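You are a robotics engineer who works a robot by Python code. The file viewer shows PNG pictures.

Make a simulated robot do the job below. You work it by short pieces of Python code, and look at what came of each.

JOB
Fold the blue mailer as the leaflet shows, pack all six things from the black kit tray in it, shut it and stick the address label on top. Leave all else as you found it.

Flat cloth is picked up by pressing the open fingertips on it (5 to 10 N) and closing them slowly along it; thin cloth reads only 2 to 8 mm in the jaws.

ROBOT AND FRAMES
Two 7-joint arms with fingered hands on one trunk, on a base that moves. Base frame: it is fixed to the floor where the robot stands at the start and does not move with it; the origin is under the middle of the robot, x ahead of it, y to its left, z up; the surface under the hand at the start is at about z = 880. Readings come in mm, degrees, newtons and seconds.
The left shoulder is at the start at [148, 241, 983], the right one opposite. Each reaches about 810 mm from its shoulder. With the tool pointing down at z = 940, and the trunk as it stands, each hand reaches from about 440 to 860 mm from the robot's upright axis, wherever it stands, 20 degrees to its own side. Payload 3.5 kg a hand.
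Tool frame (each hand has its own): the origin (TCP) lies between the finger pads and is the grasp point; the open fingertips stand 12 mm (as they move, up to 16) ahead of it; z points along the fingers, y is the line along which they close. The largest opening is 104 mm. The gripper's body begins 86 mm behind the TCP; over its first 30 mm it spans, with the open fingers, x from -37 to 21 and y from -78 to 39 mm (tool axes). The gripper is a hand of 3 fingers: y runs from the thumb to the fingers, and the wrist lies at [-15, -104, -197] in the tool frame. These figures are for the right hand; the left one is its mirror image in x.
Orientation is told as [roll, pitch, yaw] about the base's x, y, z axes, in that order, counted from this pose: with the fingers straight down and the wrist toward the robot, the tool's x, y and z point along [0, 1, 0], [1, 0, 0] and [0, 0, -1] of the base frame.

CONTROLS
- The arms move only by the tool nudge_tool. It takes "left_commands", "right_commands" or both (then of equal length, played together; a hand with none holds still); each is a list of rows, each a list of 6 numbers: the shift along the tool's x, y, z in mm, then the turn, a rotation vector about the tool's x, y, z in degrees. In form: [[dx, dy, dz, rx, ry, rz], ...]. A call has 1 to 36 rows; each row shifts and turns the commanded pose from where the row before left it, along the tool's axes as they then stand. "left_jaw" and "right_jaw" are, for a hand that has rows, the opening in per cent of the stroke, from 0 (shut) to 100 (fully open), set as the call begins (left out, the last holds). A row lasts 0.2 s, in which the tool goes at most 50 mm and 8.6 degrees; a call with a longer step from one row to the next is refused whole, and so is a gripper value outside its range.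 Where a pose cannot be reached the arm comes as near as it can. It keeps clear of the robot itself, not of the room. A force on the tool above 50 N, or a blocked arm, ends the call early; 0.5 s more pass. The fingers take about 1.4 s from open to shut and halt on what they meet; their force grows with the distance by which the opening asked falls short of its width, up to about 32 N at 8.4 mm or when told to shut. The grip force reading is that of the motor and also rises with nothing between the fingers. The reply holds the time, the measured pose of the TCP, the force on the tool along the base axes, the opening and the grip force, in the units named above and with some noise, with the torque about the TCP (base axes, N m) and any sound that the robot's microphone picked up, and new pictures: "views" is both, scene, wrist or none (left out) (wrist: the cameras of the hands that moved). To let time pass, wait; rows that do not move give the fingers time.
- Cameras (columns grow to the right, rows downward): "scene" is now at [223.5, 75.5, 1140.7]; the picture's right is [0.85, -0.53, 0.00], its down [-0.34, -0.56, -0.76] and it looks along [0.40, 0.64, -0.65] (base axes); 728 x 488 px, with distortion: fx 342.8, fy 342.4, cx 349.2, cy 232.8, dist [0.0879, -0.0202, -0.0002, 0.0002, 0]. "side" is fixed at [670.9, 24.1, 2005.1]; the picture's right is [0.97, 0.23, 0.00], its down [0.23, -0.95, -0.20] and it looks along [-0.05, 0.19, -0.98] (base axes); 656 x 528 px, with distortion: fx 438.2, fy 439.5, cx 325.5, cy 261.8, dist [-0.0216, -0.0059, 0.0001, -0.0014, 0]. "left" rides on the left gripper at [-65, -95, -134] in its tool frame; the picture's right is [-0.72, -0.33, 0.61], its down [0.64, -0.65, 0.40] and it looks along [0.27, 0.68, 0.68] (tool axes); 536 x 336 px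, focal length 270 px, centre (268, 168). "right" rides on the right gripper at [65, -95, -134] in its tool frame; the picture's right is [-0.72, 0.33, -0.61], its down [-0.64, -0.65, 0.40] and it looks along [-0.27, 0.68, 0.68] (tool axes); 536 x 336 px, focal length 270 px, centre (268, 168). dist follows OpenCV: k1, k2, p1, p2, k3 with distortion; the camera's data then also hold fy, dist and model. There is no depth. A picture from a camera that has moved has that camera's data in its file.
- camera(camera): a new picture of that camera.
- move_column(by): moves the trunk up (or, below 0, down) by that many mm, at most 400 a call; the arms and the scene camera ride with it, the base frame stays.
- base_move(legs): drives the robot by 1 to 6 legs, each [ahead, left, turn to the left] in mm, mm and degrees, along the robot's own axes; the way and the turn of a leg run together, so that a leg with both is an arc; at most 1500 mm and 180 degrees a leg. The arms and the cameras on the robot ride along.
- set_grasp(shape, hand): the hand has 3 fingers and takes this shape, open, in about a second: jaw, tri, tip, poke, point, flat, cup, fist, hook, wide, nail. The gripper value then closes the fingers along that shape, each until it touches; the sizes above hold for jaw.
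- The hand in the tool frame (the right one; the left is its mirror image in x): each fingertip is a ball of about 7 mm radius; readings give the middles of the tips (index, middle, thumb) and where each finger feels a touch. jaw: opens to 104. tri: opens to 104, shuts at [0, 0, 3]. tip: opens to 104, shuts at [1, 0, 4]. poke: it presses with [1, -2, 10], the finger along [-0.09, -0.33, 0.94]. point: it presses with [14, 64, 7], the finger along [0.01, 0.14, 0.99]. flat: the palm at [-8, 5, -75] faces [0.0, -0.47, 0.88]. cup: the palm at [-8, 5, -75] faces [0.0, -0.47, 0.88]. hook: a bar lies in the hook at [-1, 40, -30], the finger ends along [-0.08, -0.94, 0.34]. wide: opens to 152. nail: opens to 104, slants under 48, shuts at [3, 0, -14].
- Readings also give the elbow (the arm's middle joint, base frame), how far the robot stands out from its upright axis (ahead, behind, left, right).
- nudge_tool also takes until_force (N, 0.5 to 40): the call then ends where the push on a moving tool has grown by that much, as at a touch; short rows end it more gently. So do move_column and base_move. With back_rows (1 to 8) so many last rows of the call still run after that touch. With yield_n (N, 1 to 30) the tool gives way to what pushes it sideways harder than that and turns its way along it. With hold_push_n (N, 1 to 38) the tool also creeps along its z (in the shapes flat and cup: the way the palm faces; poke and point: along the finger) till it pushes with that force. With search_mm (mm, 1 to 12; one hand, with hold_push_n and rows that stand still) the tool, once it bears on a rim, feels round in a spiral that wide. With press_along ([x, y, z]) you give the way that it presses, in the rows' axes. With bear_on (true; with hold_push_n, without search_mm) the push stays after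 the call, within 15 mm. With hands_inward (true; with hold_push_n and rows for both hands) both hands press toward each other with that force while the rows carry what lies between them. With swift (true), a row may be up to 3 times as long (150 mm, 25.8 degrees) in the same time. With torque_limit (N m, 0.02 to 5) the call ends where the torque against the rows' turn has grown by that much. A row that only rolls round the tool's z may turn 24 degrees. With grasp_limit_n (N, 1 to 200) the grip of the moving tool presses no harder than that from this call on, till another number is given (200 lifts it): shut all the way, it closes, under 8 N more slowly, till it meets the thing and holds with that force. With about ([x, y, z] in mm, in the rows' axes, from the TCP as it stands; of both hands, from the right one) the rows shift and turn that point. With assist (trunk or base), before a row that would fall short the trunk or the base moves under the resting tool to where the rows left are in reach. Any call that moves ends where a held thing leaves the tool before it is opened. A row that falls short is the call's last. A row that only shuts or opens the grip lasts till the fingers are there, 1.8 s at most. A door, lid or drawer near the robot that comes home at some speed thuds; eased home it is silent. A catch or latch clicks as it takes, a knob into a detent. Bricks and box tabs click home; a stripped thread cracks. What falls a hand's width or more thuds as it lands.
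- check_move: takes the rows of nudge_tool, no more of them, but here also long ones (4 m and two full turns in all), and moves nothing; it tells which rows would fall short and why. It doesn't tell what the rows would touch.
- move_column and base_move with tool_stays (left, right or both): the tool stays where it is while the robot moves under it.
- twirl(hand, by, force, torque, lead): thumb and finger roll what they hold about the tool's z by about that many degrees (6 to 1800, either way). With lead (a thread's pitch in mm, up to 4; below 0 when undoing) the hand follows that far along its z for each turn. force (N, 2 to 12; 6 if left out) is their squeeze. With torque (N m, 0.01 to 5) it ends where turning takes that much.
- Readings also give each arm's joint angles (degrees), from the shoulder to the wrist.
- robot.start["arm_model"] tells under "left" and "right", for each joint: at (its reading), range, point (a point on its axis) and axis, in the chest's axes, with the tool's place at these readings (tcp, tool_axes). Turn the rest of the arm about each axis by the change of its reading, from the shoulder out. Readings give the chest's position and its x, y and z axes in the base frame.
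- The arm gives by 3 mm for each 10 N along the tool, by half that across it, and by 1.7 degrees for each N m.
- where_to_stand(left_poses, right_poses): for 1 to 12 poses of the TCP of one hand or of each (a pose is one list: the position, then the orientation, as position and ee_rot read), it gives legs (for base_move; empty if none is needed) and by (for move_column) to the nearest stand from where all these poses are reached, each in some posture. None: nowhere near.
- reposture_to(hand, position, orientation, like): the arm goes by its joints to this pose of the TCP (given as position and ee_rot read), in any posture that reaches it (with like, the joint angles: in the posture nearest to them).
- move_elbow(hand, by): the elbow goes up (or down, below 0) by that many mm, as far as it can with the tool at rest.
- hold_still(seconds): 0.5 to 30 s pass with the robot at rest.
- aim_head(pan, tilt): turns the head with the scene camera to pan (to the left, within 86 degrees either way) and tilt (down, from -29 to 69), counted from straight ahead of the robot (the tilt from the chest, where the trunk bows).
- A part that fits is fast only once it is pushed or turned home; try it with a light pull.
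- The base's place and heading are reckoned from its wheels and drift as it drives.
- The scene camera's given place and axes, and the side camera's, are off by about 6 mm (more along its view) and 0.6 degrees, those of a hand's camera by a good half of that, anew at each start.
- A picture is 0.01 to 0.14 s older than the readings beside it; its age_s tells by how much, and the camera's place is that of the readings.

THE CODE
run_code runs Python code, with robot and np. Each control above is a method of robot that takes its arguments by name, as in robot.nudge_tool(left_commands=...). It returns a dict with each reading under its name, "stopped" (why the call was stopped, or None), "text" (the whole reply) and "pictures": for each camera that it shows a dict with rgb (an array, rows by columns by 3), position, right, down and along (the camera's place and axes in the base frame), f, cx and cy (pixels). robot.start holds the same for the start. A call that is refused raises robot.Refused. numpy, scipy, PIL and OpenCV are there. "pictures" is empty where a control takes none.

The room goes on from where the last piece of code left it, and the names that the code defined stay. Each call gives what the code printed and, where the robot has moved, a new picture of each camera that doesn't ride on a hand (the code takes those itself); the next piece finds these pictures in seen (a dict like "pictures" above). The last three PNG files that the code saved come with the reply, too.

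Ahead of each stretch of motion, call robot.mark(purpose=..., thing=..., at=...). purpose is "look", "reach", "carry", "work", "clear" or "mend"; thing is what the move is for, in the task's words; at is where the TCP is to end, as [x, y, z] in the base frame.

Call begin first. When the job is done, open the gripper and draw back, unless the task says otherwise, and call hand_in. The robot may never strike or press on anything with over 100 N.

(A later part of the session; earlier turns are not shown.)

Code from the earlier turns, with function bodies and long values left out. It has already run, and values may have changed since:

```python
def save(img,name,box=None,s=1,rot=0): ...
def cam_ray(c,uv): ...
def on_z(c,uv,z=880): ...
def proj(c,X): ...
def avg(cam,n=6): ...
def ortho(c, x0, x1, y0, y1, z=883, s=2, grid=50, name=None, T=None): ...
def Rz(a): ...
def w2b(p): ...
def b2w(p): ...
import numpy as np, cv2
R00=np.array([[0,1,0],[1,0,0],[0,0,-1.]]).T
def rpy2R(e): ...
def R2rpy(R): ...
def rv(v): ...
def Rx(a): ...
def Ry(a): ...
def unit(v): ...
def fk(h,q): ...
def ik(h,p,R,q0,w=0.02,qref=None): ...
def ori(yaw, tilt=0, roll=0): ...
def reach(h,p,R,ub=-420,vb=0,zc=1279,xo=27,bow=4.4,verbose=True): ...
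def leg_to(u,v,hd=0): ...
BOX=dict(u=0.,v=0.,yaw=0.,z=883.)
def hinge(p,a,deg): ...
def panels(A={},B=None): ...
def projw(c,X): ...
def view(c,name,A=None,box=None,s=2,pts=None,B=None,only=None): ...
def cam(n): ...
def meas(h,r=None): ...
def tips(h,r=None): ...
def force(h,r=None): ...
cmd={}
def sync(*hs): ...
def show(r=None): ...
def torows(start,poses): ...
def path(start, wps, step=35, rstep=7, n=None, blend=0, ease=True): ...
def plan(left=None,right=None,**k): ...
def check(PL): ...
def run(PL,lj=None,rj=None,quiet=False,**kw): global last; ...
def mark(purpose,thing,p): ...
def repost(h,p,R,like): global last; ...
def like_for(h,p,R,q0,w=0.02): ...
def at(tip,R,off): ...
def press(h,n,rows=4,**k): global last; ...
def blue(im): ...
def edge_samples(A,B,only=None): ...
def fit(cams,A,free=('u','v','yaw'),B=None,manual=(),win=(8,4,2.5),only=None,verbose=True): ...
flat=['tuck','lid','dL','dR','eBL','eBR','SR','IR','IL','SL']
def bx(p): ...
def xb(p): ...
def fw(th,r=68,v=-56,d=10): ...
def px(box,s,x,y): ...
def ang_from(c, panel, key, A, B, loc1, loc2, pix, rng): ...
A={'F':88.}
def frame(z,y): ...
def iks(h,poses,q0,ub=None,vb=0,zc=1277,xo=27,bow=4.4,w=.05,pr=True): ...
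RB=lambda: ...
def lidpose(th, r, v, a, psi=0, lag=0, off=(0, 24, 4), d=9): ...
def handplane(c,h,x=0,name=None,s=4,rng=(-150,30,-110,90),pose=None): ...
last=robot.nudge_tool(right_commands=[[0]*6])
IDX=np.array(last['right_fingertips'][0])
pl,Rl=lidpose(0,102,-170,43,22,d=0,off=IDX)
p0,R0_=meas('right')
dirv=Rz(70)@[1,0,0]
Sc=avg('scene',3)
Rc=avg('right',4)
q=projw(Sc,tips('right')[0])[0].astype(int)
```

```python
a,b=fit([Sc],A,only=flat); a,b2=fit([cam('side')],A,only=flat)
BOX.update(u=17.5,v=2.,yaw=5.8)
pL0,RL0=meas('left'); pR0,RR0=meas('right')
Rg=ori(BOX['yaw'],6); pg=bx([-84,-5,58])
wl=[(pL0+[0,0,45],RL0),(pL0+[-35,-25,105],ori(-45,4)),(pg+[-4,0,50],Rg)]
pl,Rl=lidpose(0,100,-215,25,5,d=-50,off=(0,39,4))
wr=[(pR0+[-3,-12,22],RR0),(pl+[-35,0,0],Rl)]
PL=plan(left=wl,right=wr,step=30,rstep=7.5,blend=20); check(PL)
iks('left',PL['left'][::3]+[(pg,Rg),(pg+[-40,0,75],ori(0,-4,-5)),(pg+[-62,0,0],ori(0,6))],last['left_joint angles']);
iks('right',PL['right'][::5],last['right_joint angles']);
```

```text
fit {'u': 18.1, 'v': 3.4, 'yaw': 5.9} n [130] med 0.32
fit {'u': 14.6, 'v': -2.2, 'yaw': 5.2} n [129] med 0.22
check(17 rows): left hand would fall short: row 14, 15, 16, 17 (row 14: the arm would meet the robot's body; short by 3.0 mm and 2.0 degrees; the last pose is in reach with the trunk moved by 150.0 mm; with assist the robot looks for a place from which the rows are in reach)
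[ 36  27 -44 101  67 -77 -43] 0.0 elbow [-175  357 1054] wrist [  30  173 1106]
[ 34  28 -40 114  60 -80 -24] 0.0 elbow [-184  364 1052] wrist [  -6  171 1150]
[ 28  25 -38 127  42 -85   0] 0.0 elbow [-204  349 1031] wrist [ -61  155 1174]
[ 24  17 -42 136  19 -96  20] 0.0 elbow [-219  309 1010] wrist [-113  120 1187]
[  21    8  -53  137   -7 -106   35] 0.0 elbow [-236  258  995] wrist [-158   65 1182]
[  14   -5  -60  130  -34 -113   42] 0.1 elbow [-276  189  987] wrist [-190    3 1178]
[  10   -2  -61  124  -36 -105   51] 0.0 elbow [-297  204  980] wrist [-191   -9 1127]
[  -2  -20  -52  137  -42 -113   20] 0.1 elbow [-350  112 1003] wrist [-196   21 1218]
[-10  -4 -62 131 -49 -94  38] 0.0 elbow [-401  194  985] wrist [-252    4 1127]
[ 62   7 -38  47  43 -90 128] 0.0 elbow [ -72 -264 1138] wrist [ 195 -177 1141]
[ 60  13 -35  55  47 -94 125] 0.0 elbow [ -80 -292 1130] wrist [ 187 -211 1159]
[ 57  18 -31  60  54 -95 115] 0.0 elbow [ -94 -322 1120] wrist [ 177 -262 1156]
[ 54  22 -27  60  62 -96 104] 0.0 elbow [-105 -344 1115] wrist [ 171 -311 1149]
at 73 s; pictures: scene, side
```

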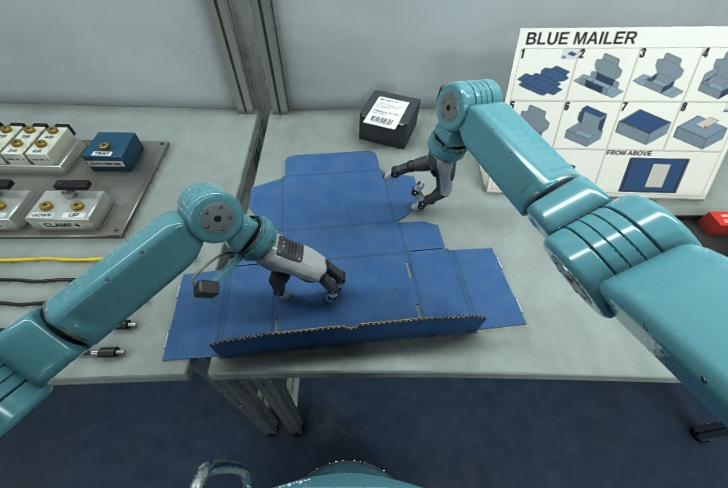

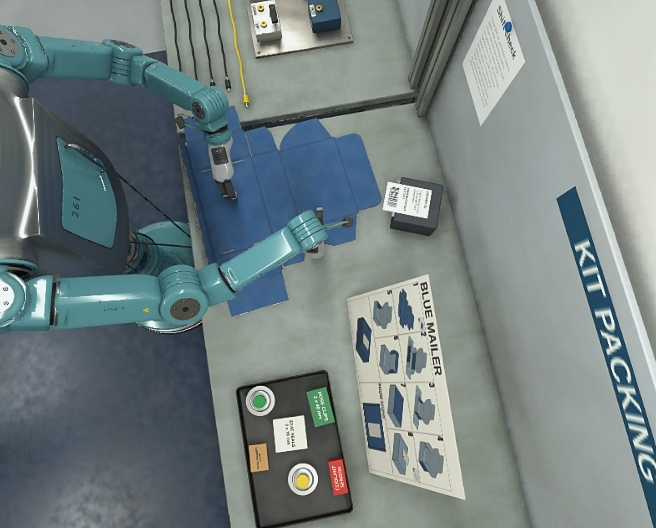

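```python
sync()
Rg=Rz(BOX['yaw'])@Rx(-45)@R00; print(Rg[:,2]); pg=bx([-84,-8,58])
wl=[(pL0+[0,0,40],RL0),(pL0+[-12,-10,100],Rz(-50)@Rx(-15)@R00)]
wr=[(pR0+[-3,-12,25],RR0),(pR0+[-8,-60,45],lidpose(0,100,-215,32,10)[1])]
PL=plan(left=wl,right=wr,step=28,rstep=7.5,blend=15); ok=check(PL)
qs=iks('left',PL['left'][::3]+[(pg+[-4,30,35],Rg),(pg,Rg),(pg+[-40,0,75],Rx(-5)@Ry(10)@Rz(-5.8)@Rg),(pg+[-60,0,0],Rz(-5.8)@Rg)],last['left_joint angles'],ub=-440);
if ok:
    mark('mend','front wall of the mailer',pg)
    run(PL,lj=45,quiet=True)
    last=robot.base_move(legs=[[-52,0,0]]); sync()
    last=robot.set_grasp(shape='jaw',hand='right'); show()
    Sc=avg('scene',2); Lc=avg('left',2)
    a,b=fit([Sc],A,only=flat); 
    view(Lc,'a.png',A,None,2,tips('left'),B=b)
```

```text
[ 0.07145759 -0.7034869  -0.70710678]
check(9 rows): every row is in reach
[ 43  22 -44  87  70 -78 -50] 0.0 elbow [-197  336 1065] wrist [  29  175 1104]
[ 44  23 -40  95  68 -80 -33] 0.0 elbow [-196  342 1069] wrist [  18  179 1144]
[ 41  23 -36 102  62 -82  -9] 0.0 elbow [-205  344 1062] wrist [  -2  182 1168]
[ -8  -5 -18 134  13 -72  36] 0.1 elbow [-431  206  977] wrist [-188  154 1105]
[-10  -7 -21 126   9 -63  35] 0.0 elbow [-440  193  980] wrist [-184  124 1070]
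[ -3  -9 -19 138  18 -90  42] 0.0 elbow [-405  184  978] wrist [-186  148 1148]
[-18  -2 -24 134  13 -63  32] 0.1 elbow [-483  221  987] wrist [-230  136 1070]
t 75.9 stopped: None
  l [-39.3  69.5 911.2] rpy [ -0.   -0.1 -89.8] F [-0.1 -0.  -0.2] w 46.7 g 0.1 q [36, 28, -44, 102, 67, -78, -42] tips [[-45, 40, 907], [-29, 39, 908], [-39, 101, 908]]
  r [ 176.6 -113.3  935.6] rpy [-1.000e-01  4.670e+01 -1.058e+02] F [-0.6  0.8  3. ] w 94.7 g 0.1 q [62, 8, -38, 49, 43, -91, 128] tips [[172, -148, 893], [157, -143, 895], [188, -73, 977]]
  > right_touch: [[9.1, 61.8, 8.3], -, -]
fit {'u': 18.2, 'v': 3.2, 'yaw': 6.0} n [138] med 0.36
at 77 s; pictures: scene, side, a.png
```

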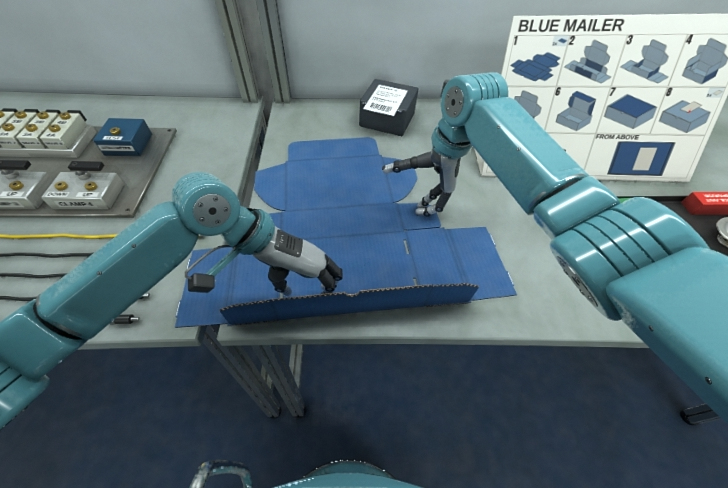

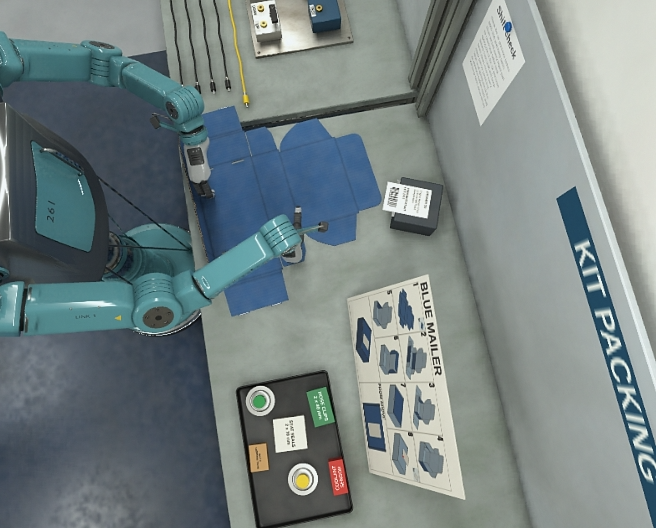

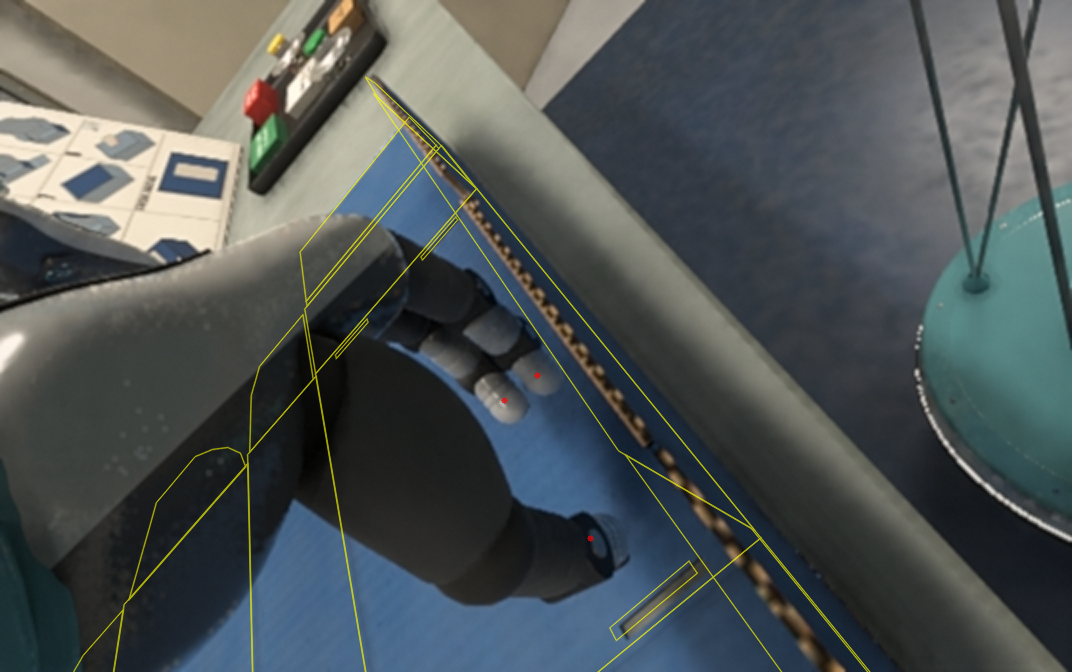

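```python
_run=run
class Stop(Exception): pass
def run(PL,may=False,**k):
    r=_run(PL,**k)
    if r['stopped'] and not may and 'until_force' not in k:
        if k.get('quiet'): show()
        raise Stop(r['stopped'])
    return r
sync(); pL0,RL0=meas('left'); pR0,RR0=meas('right')
BOX.update(u=17.,v=1.5,yaw=5.8); A['F']=87
Rg=Rz(BOX['yaw'])@Rx(-45)@R00; pg=bx([-85,-8,58])
wl=[(pL0+[10,0,35],RL0),(pL0+[8,-10,90],Rz(-70)@Rx(-10)@R00),(pg+[5,40,62],Rz(-25)@Rx(-32)@R00),(pg+[-2,24,34],Rg)]
pl,Rl=lidpose(0,100,-215,25,5,d=-45,off=(0,39,4))
wr=[(pR0+[0,-10,25],RR0),(pl+[-70,0,0],Rl)]
PL=plan(left=wl,right=wr,step=28,rstep=7.5,blend=15); ok=check(PL)
if ok:
    mark('mend','front wall of the mailer',pg)
    run(PL,rj=55)
    Sc=avg('scene',2); Lc=avg('left',2)
    a,b=fit([Sc],A,only=flat); 
    view(Lc,'a.png',A,None,2,tips('left'))
```

```text
check(18 rows): every row is in reach
t 80.5 stopped: None
  l [-69.    9.7 975.3] rpy [-45.   -0.2   5.8] F [-0.5  0.   0.8] w 46.7 g 0.0 q [-1, 13, -29, 134, 11, -66, 58] tips [[-39, 6, 977], [-39, 18, 965], [-101, 5, 973]]
  r [ 149.3 -182.6  963. ] rpy [ -0.1  65.2 -89.7] F [-0.5 -0.2  1. ] w 56.9 g 0.1 q [57, 20, -26, 52, 61, -94, 99] tips [[155, -194, 928], [139, -194, 928], [149, -165, 995]]
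  > left joints allow a turn about the tool's z of: [50.0, -20.0]
  > right joints allow a turn about the tool's z of: [10.0, -130.0]
fit {'u': 19.0, 'v': 3.1, 'yaw': 5.9} n [142] med 0.28
at 81 s; pictures: scene, side, a.png
```

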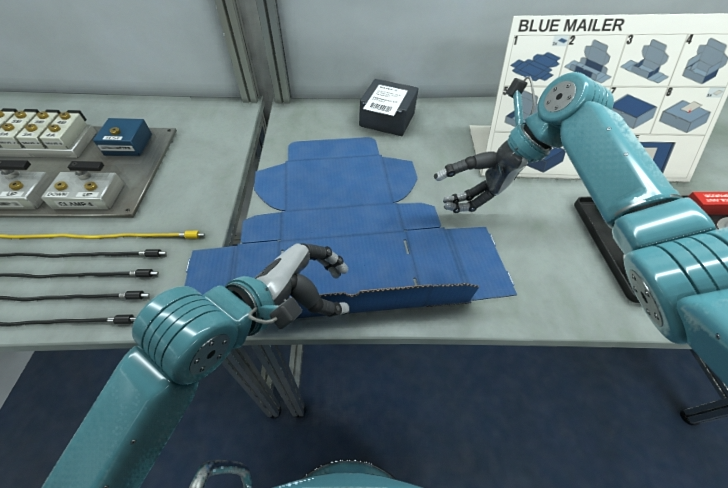

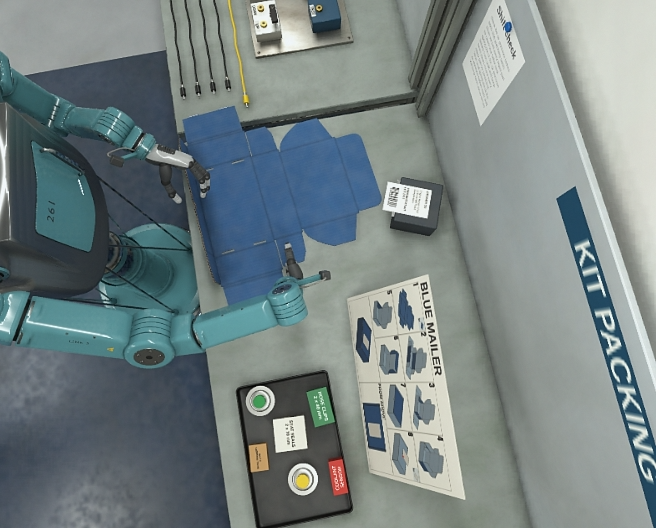

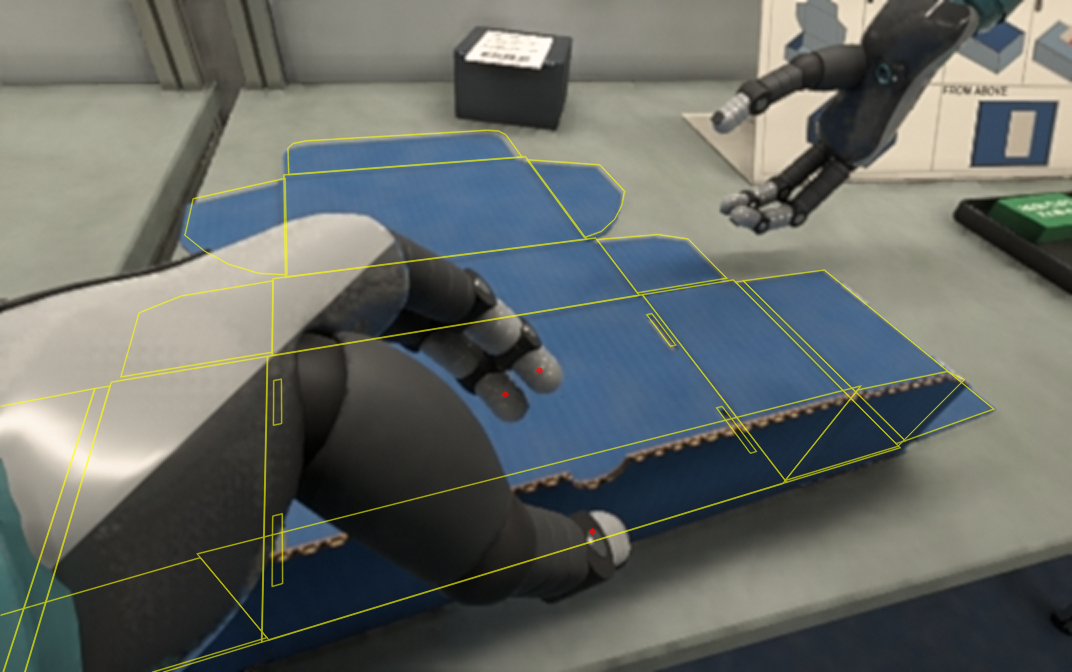

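```python
A['F']=ang_from(Lc,'F','F',A,BOX,(-159.5,-20,-1.5),(-159.5,-100,-1.5),px((0,0),2,760,422),(60,110)); print(A)
pg=bx([-81-1.5-58/np.tan(np.radians(A['F'])),-14,56])
mark('reach','front wall of the mailer',pg)
run(plan(left=[(pg,Rg)],n=4),quiet=True)
last=robot.nudge_tool(left_commands=[[0]*6],left_jaw=0,grasp_limit_n=18); show()
```

```text
{'F': np.float64(84.75)}
t 84.1 stopped: None
  l [-68.3 -21.3 939. ] rpy [-44.8  -0.2   5.7] F [1.  0.9 1.4] w 0.4 g 18.1 q [0, 13, -36, 126, 5, -59, 62] tips [[-65, -28, 942], [-64, -16, 928], [-77, -24, 937]]
  r [ 149.5 -182.3  963. ] rpy [ -0.2  65.1 -89.7] F [-1.   0.1  0.1] w 56.9 g 0.1 q [57, 20, -26, 52, 61, -94, 99] tips [[155, -194, 928], [139, -194, 928], [149, -165, 995]]
  > left_mean force: [0.23, 0.08, 0.18]
  > left_touch: [[-6.0, -2.1, 3.3], [11.3, 0.1, 4.5], [0.4, -4.0, 1.3]]
  > right_mean force: [-0.19, -0.08, 0.11]
  > left joints allow a turn about the tool's z of: [270.0, -20.0]
at 84 s; pictures: scene, side
```

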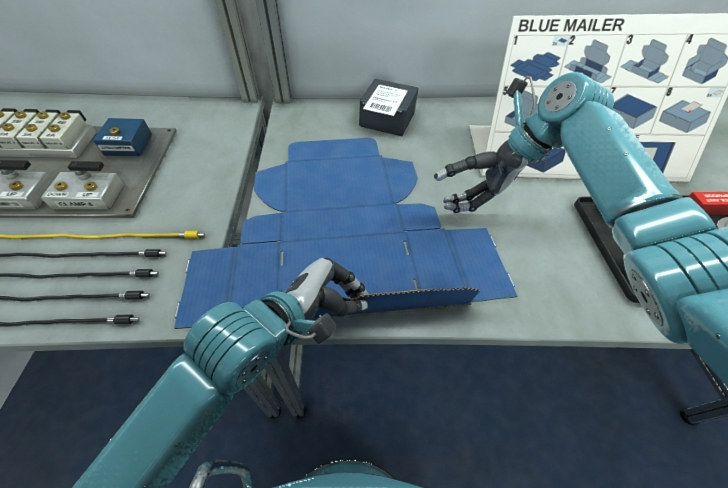

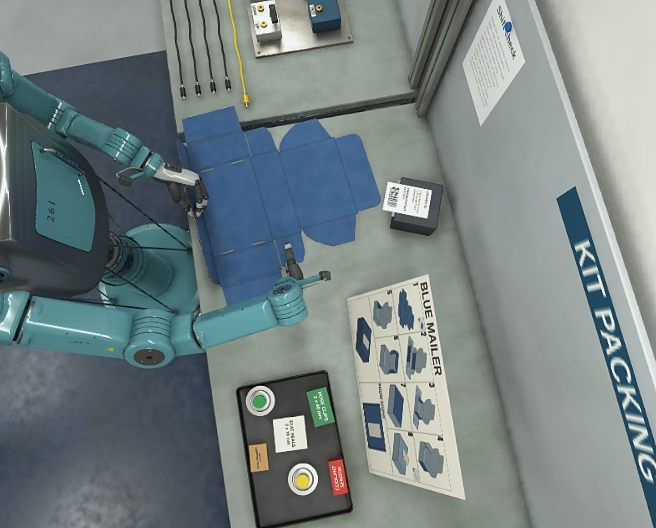

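```python
G0=(xb(cmd['left'][0]),RB().T@cmd['left'][1])
p0,R0_=cmd['left']
wl=[(p0+[-8,2,35],Rz(-1.5)@Rx(-1)@Ry(7)@R0_),(np.array([-98,-10,1024.]),Rx(-5)@Ry(17)@G0[1])]
PL=plan(left=wl,step=12,rstep=3,blend=10); ok=check(PL)
if ok:
    mark('work','blue mailer',wl[-1][0])
    run(PL)
    Sc=avg('scene',2); Rc=avg('right',2)
    view(Rc,'a.png',None,None,2,tips('right'))
```

```text
check(9 rows): every row is in reach
t 86.6 stopped: None
  l [ -99.1  -10.3 1023.9] rpy [-50.2  16.9  -1.7] F [-0.5  1.5 -0.1] w 0.4 g 18.2 q [12, 13, -29, 136, 32, -87, 70] tips [[-95, -17, 1026], [-100, -5, 1011], [-109, -13, 1024]]
  r [ 149.4 -182.2  963. ] rpy [ -0.2  65.1 -89.7] F [ 0.5 -0.4 -0.4] w 56.9 g 0.1 q [57, 20, -26, 52, 61, -94, 99] tips [[155, -194, 928], [139, -194, 928], [149, -165, 995]]
  > left_touch: [[-6.3, -0.5, 3.5], [13.2, -1.1, 4.9], [0.1, -4.9, 1.5]]
  > left joints allow a turn about the tool's z of: [240.0, -30.0]
at 87 s; pictures: scene, side, a.png
```

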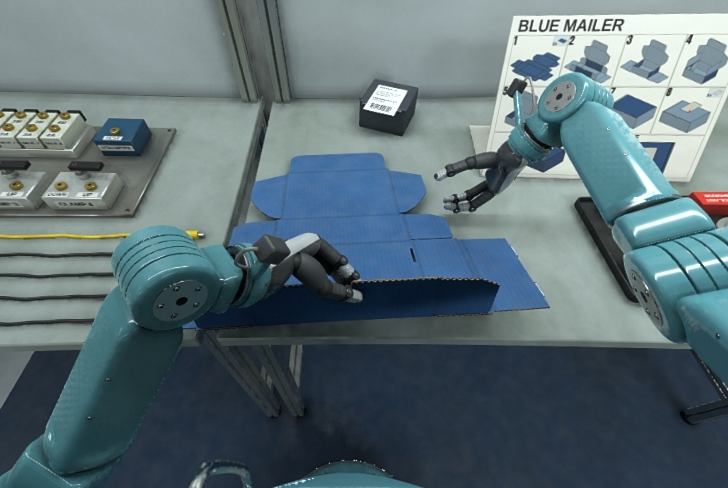

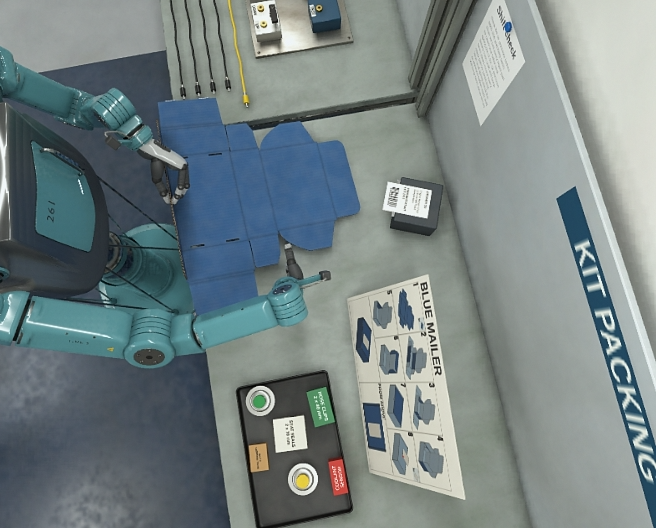

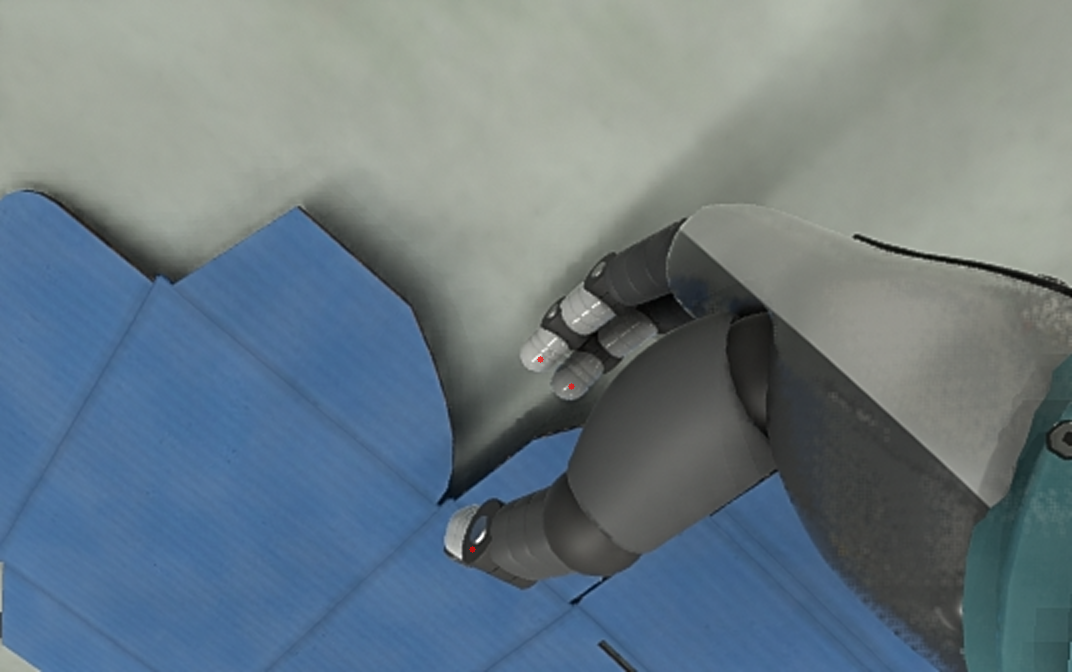

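```python
src=open('lib1.py').read()
i=src.index('def panels'); j=src.index('def projw')
exec(src[i:j].replace("T0[:3,:3]=Rz(B['yaw'])","T0[:3,:3]=Rz(B['yaw'])@Rx(B.get('roll',0))@Ry(B.get('pitch',0))"))
src=open('lib2.py').read().replace("('u','v','yaw','z') else","('u','v','yaw','z','pitch','roll') else"); exec(src)
def tri(obs):
    M=np.zeros((3,3)); v=np.zeros(3)
    for c,uv in obs:
        d=unit(cam_ray(c,[uv])[0]); Q=np.eye(3)-np.outer(d,d); M+=Q; v+=Q@c['position']
    return b2w(np.linalg.solve(M,v))
B1=dict(u=-33,v=3,yaw=0,z=940,pitch=17,roll=-4); A1={'F':87,'B':7,'lid':7,'tuck':3}
man=[(Rc,'dR',(287,-183),px((0,0),2,300,207)),(Rc,'lid',(160,-114),px((0,0),2,444,502)),(Rc,'bottom',(81,-124),px((0,0),2,574,602)),(Rc,'dR',(230,-183),px((0,0),2,412,305)),(Sc,'IR',(-75,-286),np.array([549,307.5])),(Sc,'IR',(75,-286),np.array([505,238.5])),(Sc,'dR',(287,-183),np.array([421,175]))]
a1,b1=fit([Sc,Rc],A1,free=('u','v','yaw','z','pitch','roll','B','lid','tuck'),B=b1 if 'b1' in dir() else B1,manual=man,win=(1,6,4,2.5))
PP=panels(a1,b1)
for n in ('dR','eBR','lid','tuck','IR'): print(n,np.round(PP[n][1]).astype(int).tolist())
view(Sc,'a.png',a1,(150,130,570,350),2.5,B=b1);
```

```text
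fit {'u': -34.1, 'v': 4.7, 'yaw': 3.6, 'z': 949.2, 'pitch': 11.9, 'roll': 0.1, 'B': -7.4, 'lid': 16.2, 'tuck': -6.7} n [104, 6] med 0.24
  manual res [-5.9  1.1 -0.2 -0.9  1.1  5.4 -2.  -0.5  0.6  0.1  0.1 -0.3  0.   0.1]
dR [[129, -98, 906], [136, -116, 906], [153, -135, 905], [175, -150, 904], [201, -164, 902], [258, -160, 899], [277, -89, 898]]
eBR [[56, -112, 931], [60, -189, 931], [114, -185, 912], [124, -163, 908], [124, -107, 907]]
lid [[112, 128, 907], [126, -99, 906], [284, -89, 898], [270, 138, 898]]
tuck [[270, 134, 898], [284, -85, 898], [340, -82, 888], [350, -76, 886], [354, -64, 886], [342, 122, 886], [337, 134, 887], [326, 138, 889]]
IR [[55, -200, 933], [57, -276, 933], [-89, -285, 964], [-97, -210, 965]]
at 87 s; pictures: a.png
```

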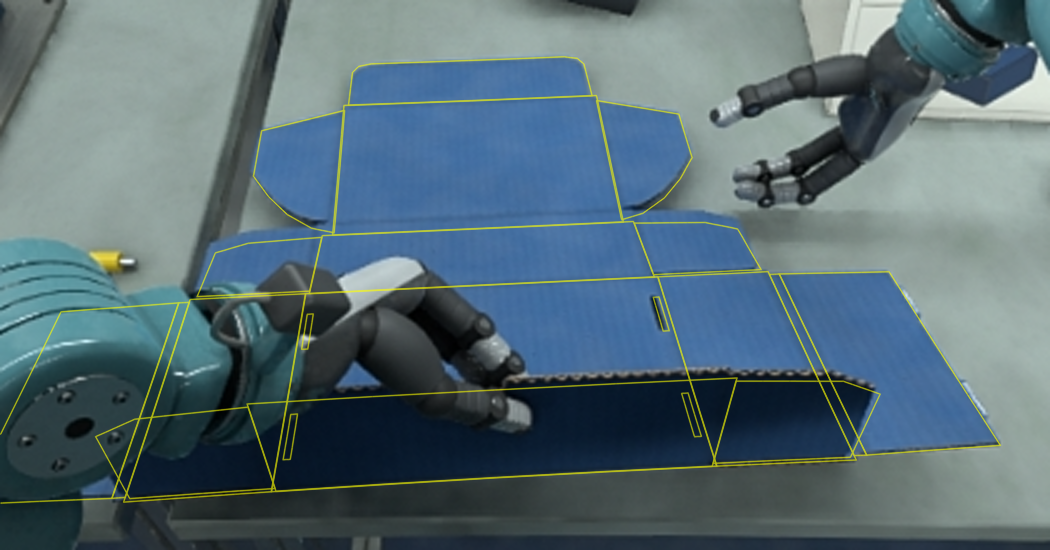

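```python
sb=(150,130)
for nm,s_,r_ in [('notch',(626,210),(444,502)),('d far',(680,113),(300,207)),('d mid',(692,157),(412,305)),('back crease',(655,271),(574,602)),('ear chamfer',(709,211),(536,438))]:
    print(nm,np.round(tri([(Sc,px(sb,2.5,*s_)),(Rc,px((0,0),2,*r_))]),1))
a1,b1=fit([Sc,Rc],A1,free=('u','v','yaw','z','pitch','roll','B','lid','tuck'),B=B1,manual=man+[(Sc,'lid',(160,-114),px(sb,2.5,626,210)),(Sc,'bottom',(81,-124),px(sb,2.5,655,271)),(Sc,'eBR',(153,-177),px(sb,2.5,709,211))],win=(0.1,2.5,2.5))
PP=panels(a1,b1)
for n in ('dR','eBR','tuck','IR'): print(n,np.round(PP[n][1]).astype(int).tolist())
view(Sc,'a.png',a1,(330,150,500,280),5,B=b1);
```

```text
notch [ 130.  -102.7  913.8]
d far [ 256.  -162.5  899.7]
d mid [ 199.8 -164.3  903.1]
back crease [  57.7 -115.1  930.6]
ear chamfer [ 126.7 -163.7  919. ]
fit {'u': -33.4, 'v': 6.3, 'yaw': 3.3, 'z': 949.2, 'pitch': 12.8, 'roll': -0.4, 'B': -5.1, 'lid': 13.7, 'tuck': -4.3} n [109, 7] med 0.46
  manual res [-5.4  0.6 -1.2  0.1  0.5  5.9 -2.2 -0.2  0.5 -0.6  0.  -0.2  0.2  0.2
 -1.4  3.7  0.1  2.3 -1.8  3.7]
dR [[129, -98, 908], [136, -115, 907], [153, -134, 906], [175, -150, 905], [201, -164, 903], [258, -161, 899], [277, -89, 897]]
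eBR [[55, -111, 931], [60, -188, 932], [114, -185, 914], [124, -162, 910], [125, -107, 909]]
tuck [[272, 134, 895], [284, -86, 896], [341, -83, 888], [351, -77, 886], [354, -65, 886], [344, 121, 884], [339, 133, 885], [328, 137, 886]]
IR [[55, -199, 933], [56, -275, 935], [-90, -283, 968], [-97, -208, 968]]
at 87 s; pictures: a.png
```

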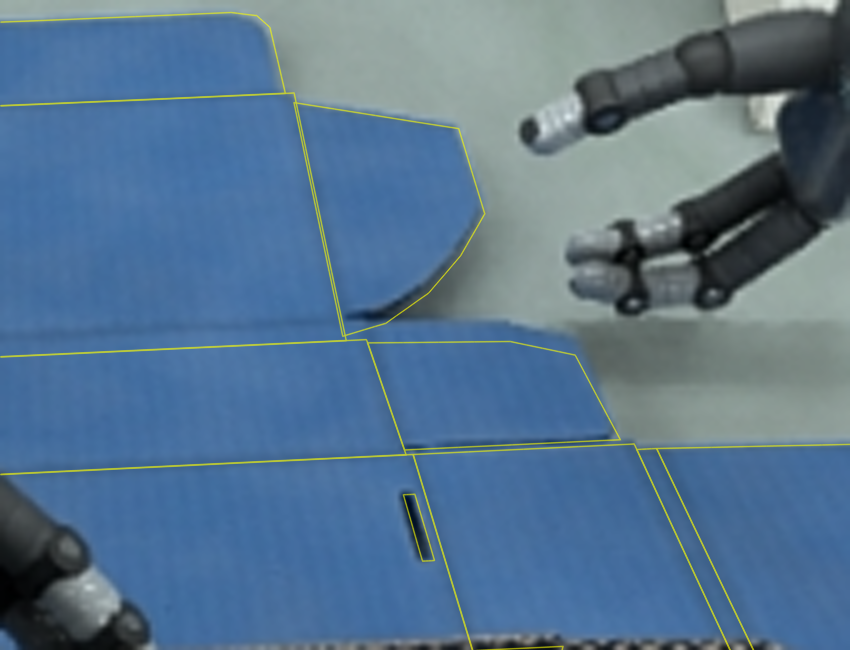

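```python
FO=np.array(last['right_fingertips'][:2]).mean(0); print(FO)
Rl=ori(-90+6,-70)
wr=[at((148,-172,893),Rl,FO),at((148,-140,890),Rl,FO),at((146,-98,890),Rl,FO)]
PL=plan(right=wr,step=12,rstep=3,blend=10); ok=check(PL)
if ok:
    mark('reach','lid of the mailer',wr[-1][0])
    run(PL)
    Sc=avg('scene',2); Rc=avg('right',2)
    view(Rc,'a.png',None,None,1.5,tips('right'))
```

```text
[-2.7 36.5  4. ]
check(12 rows): every row is in reach
t 89.5 stopped: None
  l [ -99.6  -10.3 1024.1] rpy [-50.2  16.8  -1.7] F [ 0.1  0.  -0.6] w 0.4 g 18.2 q [12, 13, -28, 136, 32, -87, 70] tips [[-96, -17, 1026], [-100, -5, 1011], [-109, -12, 1025]]
  r [148.7 -93.1 927.5] rpy [  0.2  69.1 -83.8] F [-0.9 -4.6 13.5] w 56.1 g 0.1 q [60, 8, -27, 36, 59, -86, 92] tips [[155, -102, 892], [139, -103, 894], [147, -78, 960]]
  > left_touch: [[-5.2, -1.4, 3.7], [13.4, -1.9, 4.8], [0.3, -4.4, 1.7]]
  > right_touch: [-, [-10.2, 53.8, -6.1], -]
  > right joints allow a turn about the tool's z of: [0.0, -110.0]
at 90 s; pictures: scene, side, a.png
```

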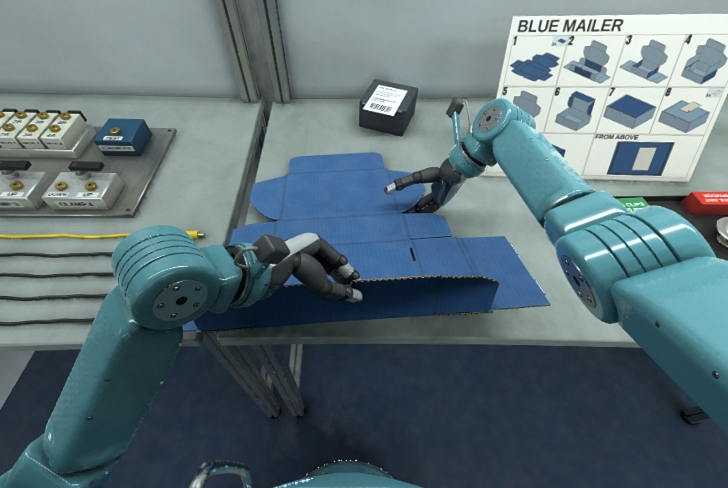

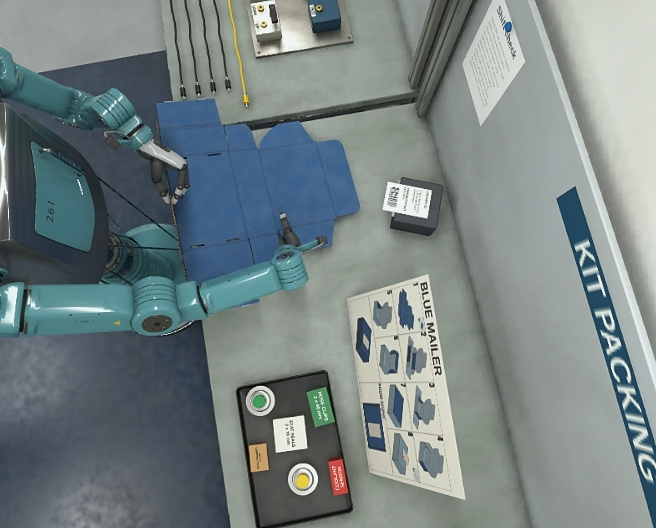

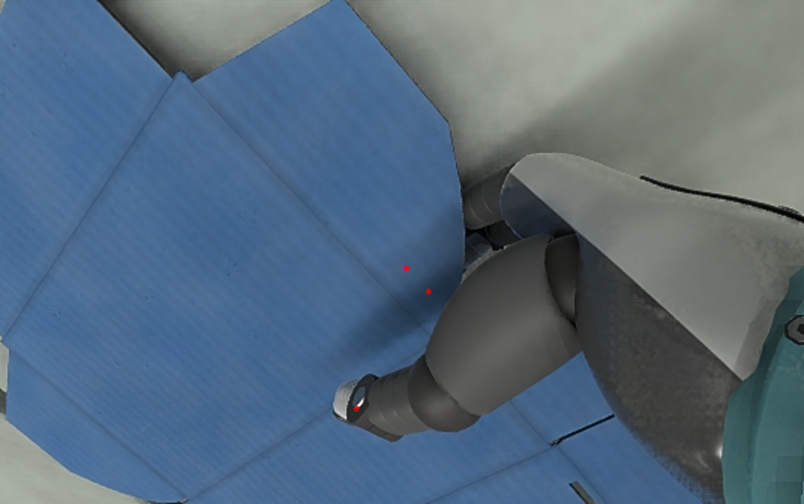

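```python
sync('right'); p0,R0_=cmd['left']
wl=[(np.array([-112,-9,985.]),Rz(-5)@Rx(-2)@Ry(8)@G0[1]),(np.array([-128.5,-8,940.]),Rz(-4)@G0[1])]
wr=[at((141,-106,898),ori(-86,-72),FO),at((134,-116,899),ori(-88,-75),FO)]
PL=plan(left=wl,right=wr,step=12,rstep=3,blend=10); ok=check(PL)
if ok:
    mark('carry','blue mailer',wl[-1][0])
    run(PL)
    Sc=avg('scene',2); Rc=avg('right',2)
    a1,b1=fit([Sc],{'F':86,'B':8},free=('u','v','yaw','B'),B=dict(u=-38,v=3,yaw=0,z=883.5),only=['tuck','lid','dL','eBL','SR','IR','IL','SL'])
    view(Sc,'a.png',a1,(150,110,570,370),2.5,B=b1);
```

```text
check(9 rows): every row is in reach
t 92.8 stopped: None
  l [-128.6   -9.1  940.2] rpy [-45.    0.   -4.3] F [-0.1  0.4  0. ] w 0.4 g 17.9 q [-6, 21, -36, 133, 15, -57, 54] tips [[-126, -16, 943], [-125, -3, 928], [-138, -9, 938]]
  r [ 138.8 -105.6  934. ] rpy [  2.3  75.7 -85.6] F [2.  3.1 7.5] w 57.4 g 0.1 q [53, 12, -22, 48, 63, -88, 95] tips [[145, -110, 897], [128, -111, 897], [138, -94, 968]]
  > left_touch: [[-5.6, -0.4, 4.0], [12.2, -1.3, 4.3], [-0.9, -3.9, 1.8]]
  > right_touch: [-, [-11.4, 64.0, -34.0], -]
  > left joints allow a turn about the tool's z of: [50.0, -30.0]
  > right joints allow a turn about the tool's z of: [10.0, -110.0]
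fit {'u': -35.8, 'v': 7.5, 'yaw': 1.8, 'B': 7.4} n [83] med 0.26
at 93 s; pictures: scene, side, a.png
```

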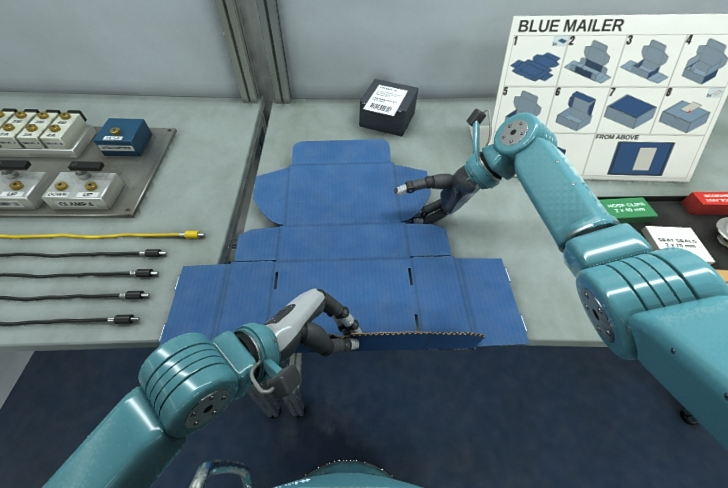

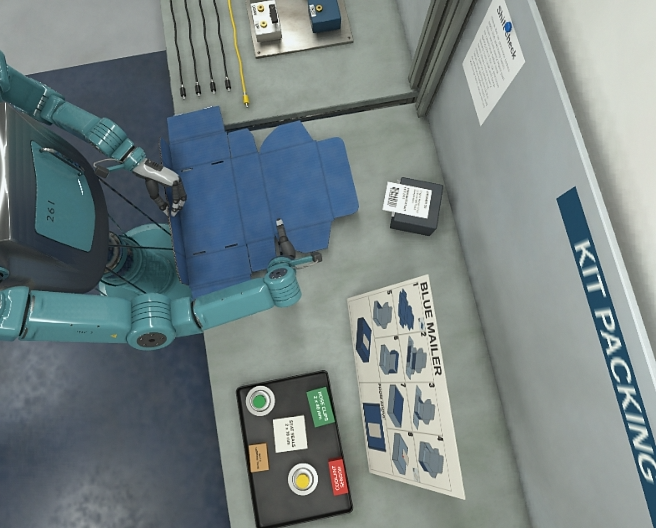

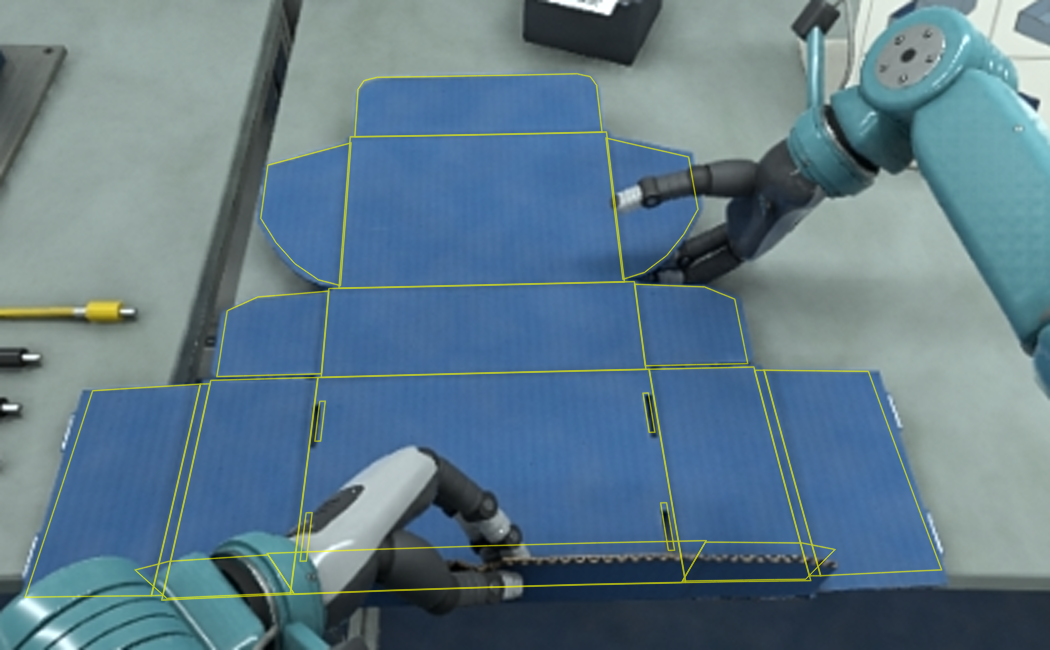

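```python
sb=(150,110); D=cam('side')
man=[(Sc,'IR',(-75,-286),px(sb,2.5,947,585)),(Sc,'IR',(75,-286),px(sb,2.5,880,371)),(Sc,'IL',(75,286),px(sb,2.5,83,389)),(Sc,'lid',(160,114),px(sb,2.5,338,288)),(Sc,'lid',(318,-114),px(sb,2.5,606,131)),(Sc,'lid',(318,114),px(sb,2.5,350,137))]
a1,b1=fit([Sc],{'F':86,'B':8},free=('u','v','yaw','z','pitch','roll','B','lid'),B=dict(u=-40,v=5,yaw=1,z=890,pitch=0,roll=0),manual=man,win=(0.1,2.5,2.5),only=['tuck','lid','dL','eBL','SR','IR','IL','SL'])
view(Sc,'a.png',a1,(150,110,570,370),2.5,B=b1);
Lc=cam('left'); view(Lc,'b.png',a1,None,2,B=b1);
```

```text
fit {'u': -44.6, 'v': 9.6, 'yaw': 1.2, 'z': 892.1, 'pitch': -4.1, 'roll': -0.8, 'B': -0.6, 'lid': 3.2} n [94] med 0.13
  manual res [ 0.3 -0.7 -0.4 -0.1 -0.3  0.4 -1.1  0.2  1.  -0.  -0.5  0. ]
at 93 s; pictures: a.png, b.png
```

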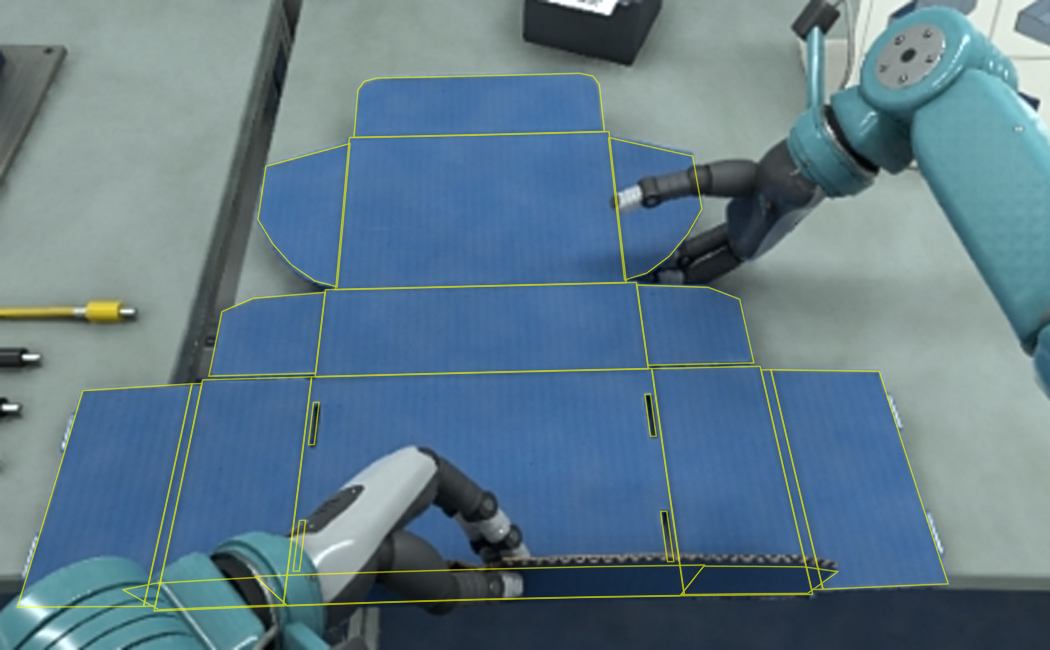

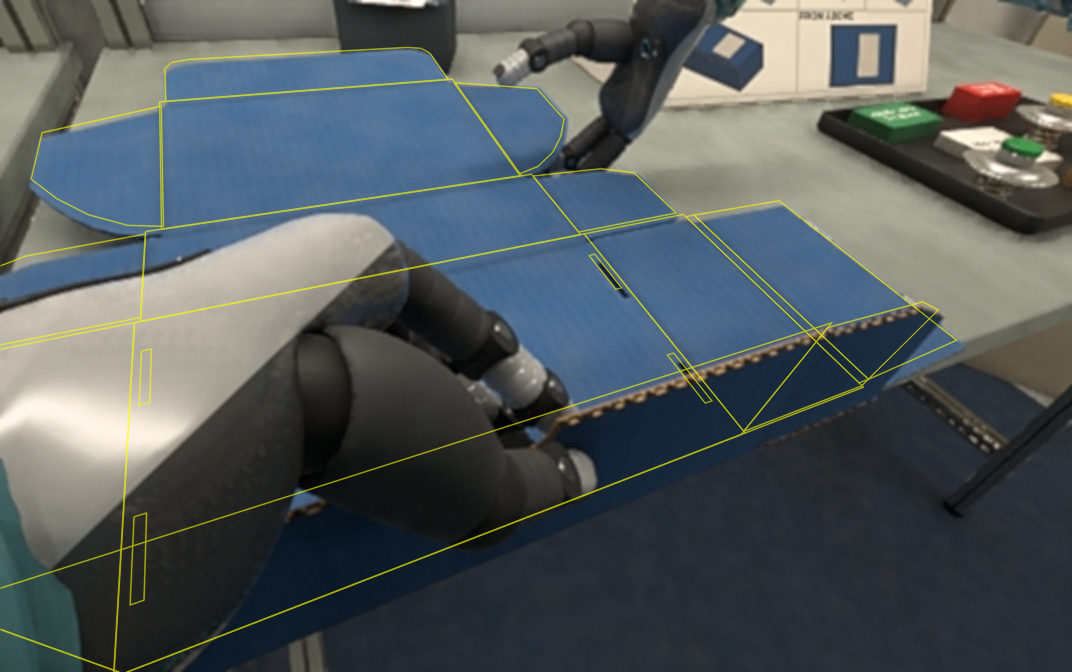

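```python
BOX.update(u=-42.,v=7.,yaw=1.); sync('right')
p0,R0_=cmd['left']; pr,Rr=cmd['right']
last=robot.nudge_tool(left_commands=[[0]*6],left_jaw=35,grasp_limit_n=200)
ph=bx([-12,22,30]); Rh=ori(-90+1,0)
wl=[(p0+[0,25,42],R0_),(bx([-40,35,112]),Rz(-50)@Rx(-22)@R00),(bx([-14,24,80]),ori(-85,0)),(ph,Rh)]
PL=plan(left=wl,right=[(pr+[0,0,2.5],Rr)],step=28,rstep=7.5,blend=15); ok=check(PL)
if ok:
    mark('reach','bottom panel of the mailer',bx([-12,22,11]))
    run(PL,lj=70,quiet=True)
    run(plan(left=[(bx([-12,22,6]),Rh)],n=6,ease=False),until_force=8,quiet=True)
    press('left',18,rows=3)
    Sc=avg('scene',2)
    a1,b1=fit([Sc],{'F':86,'B':8},free=('u','v','yaw','B'),only=['tuck','lid','dL','eBL','SR','IR','IL','SL'])
    view(Sc,'a.png',a1,(150,110,570,370),2.5,B=b1);
```

```text
check(19 rows): every row is in reach
t 101.7 stopped: None
  l [-52.6  27.4 894.9] rpy [  0.5  -0.8 -88.8] F [-1.7  1.5 14.1] w 71.6 g 0.0 q [40, 26, -55, 102, 65, -69, -36] tips [[-57, -15, 892], [-40, -14, 891], [-53, 73, 892]]
  r [ 136.4 -106.9  932.8] rpy [  1.8  75.4 -85.9] F [ 1.5 -1.9 -1.9] w 57.3 g 0.1 q [52, 13, -22, 48, 63, -88, 96] tips [[144, -111, 897], [126, -113, 895], [136, -95, 967]]
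  > left_mean force: [-0.87, 2.04, 11.11]
  > left_still pressing with: 18
  > left_touch: [-, [8.3, 42.7, 12.1], [-4.4, -49.9, 11.6]]
  > right_mean force: [0.53, -0.2, -0.73]
  > right_touch: [-, [-12.1, 32.3, 2.9], -]
  > left joints allow a turn about the tool's z of: [160.0, -120.0]
fit {'u': -43.9, 'v': 8.1, 'yaw': 1.3, 'B': 13.8} n [69] med 0.21
at 102 s; pictures: scene, side, a.png
```

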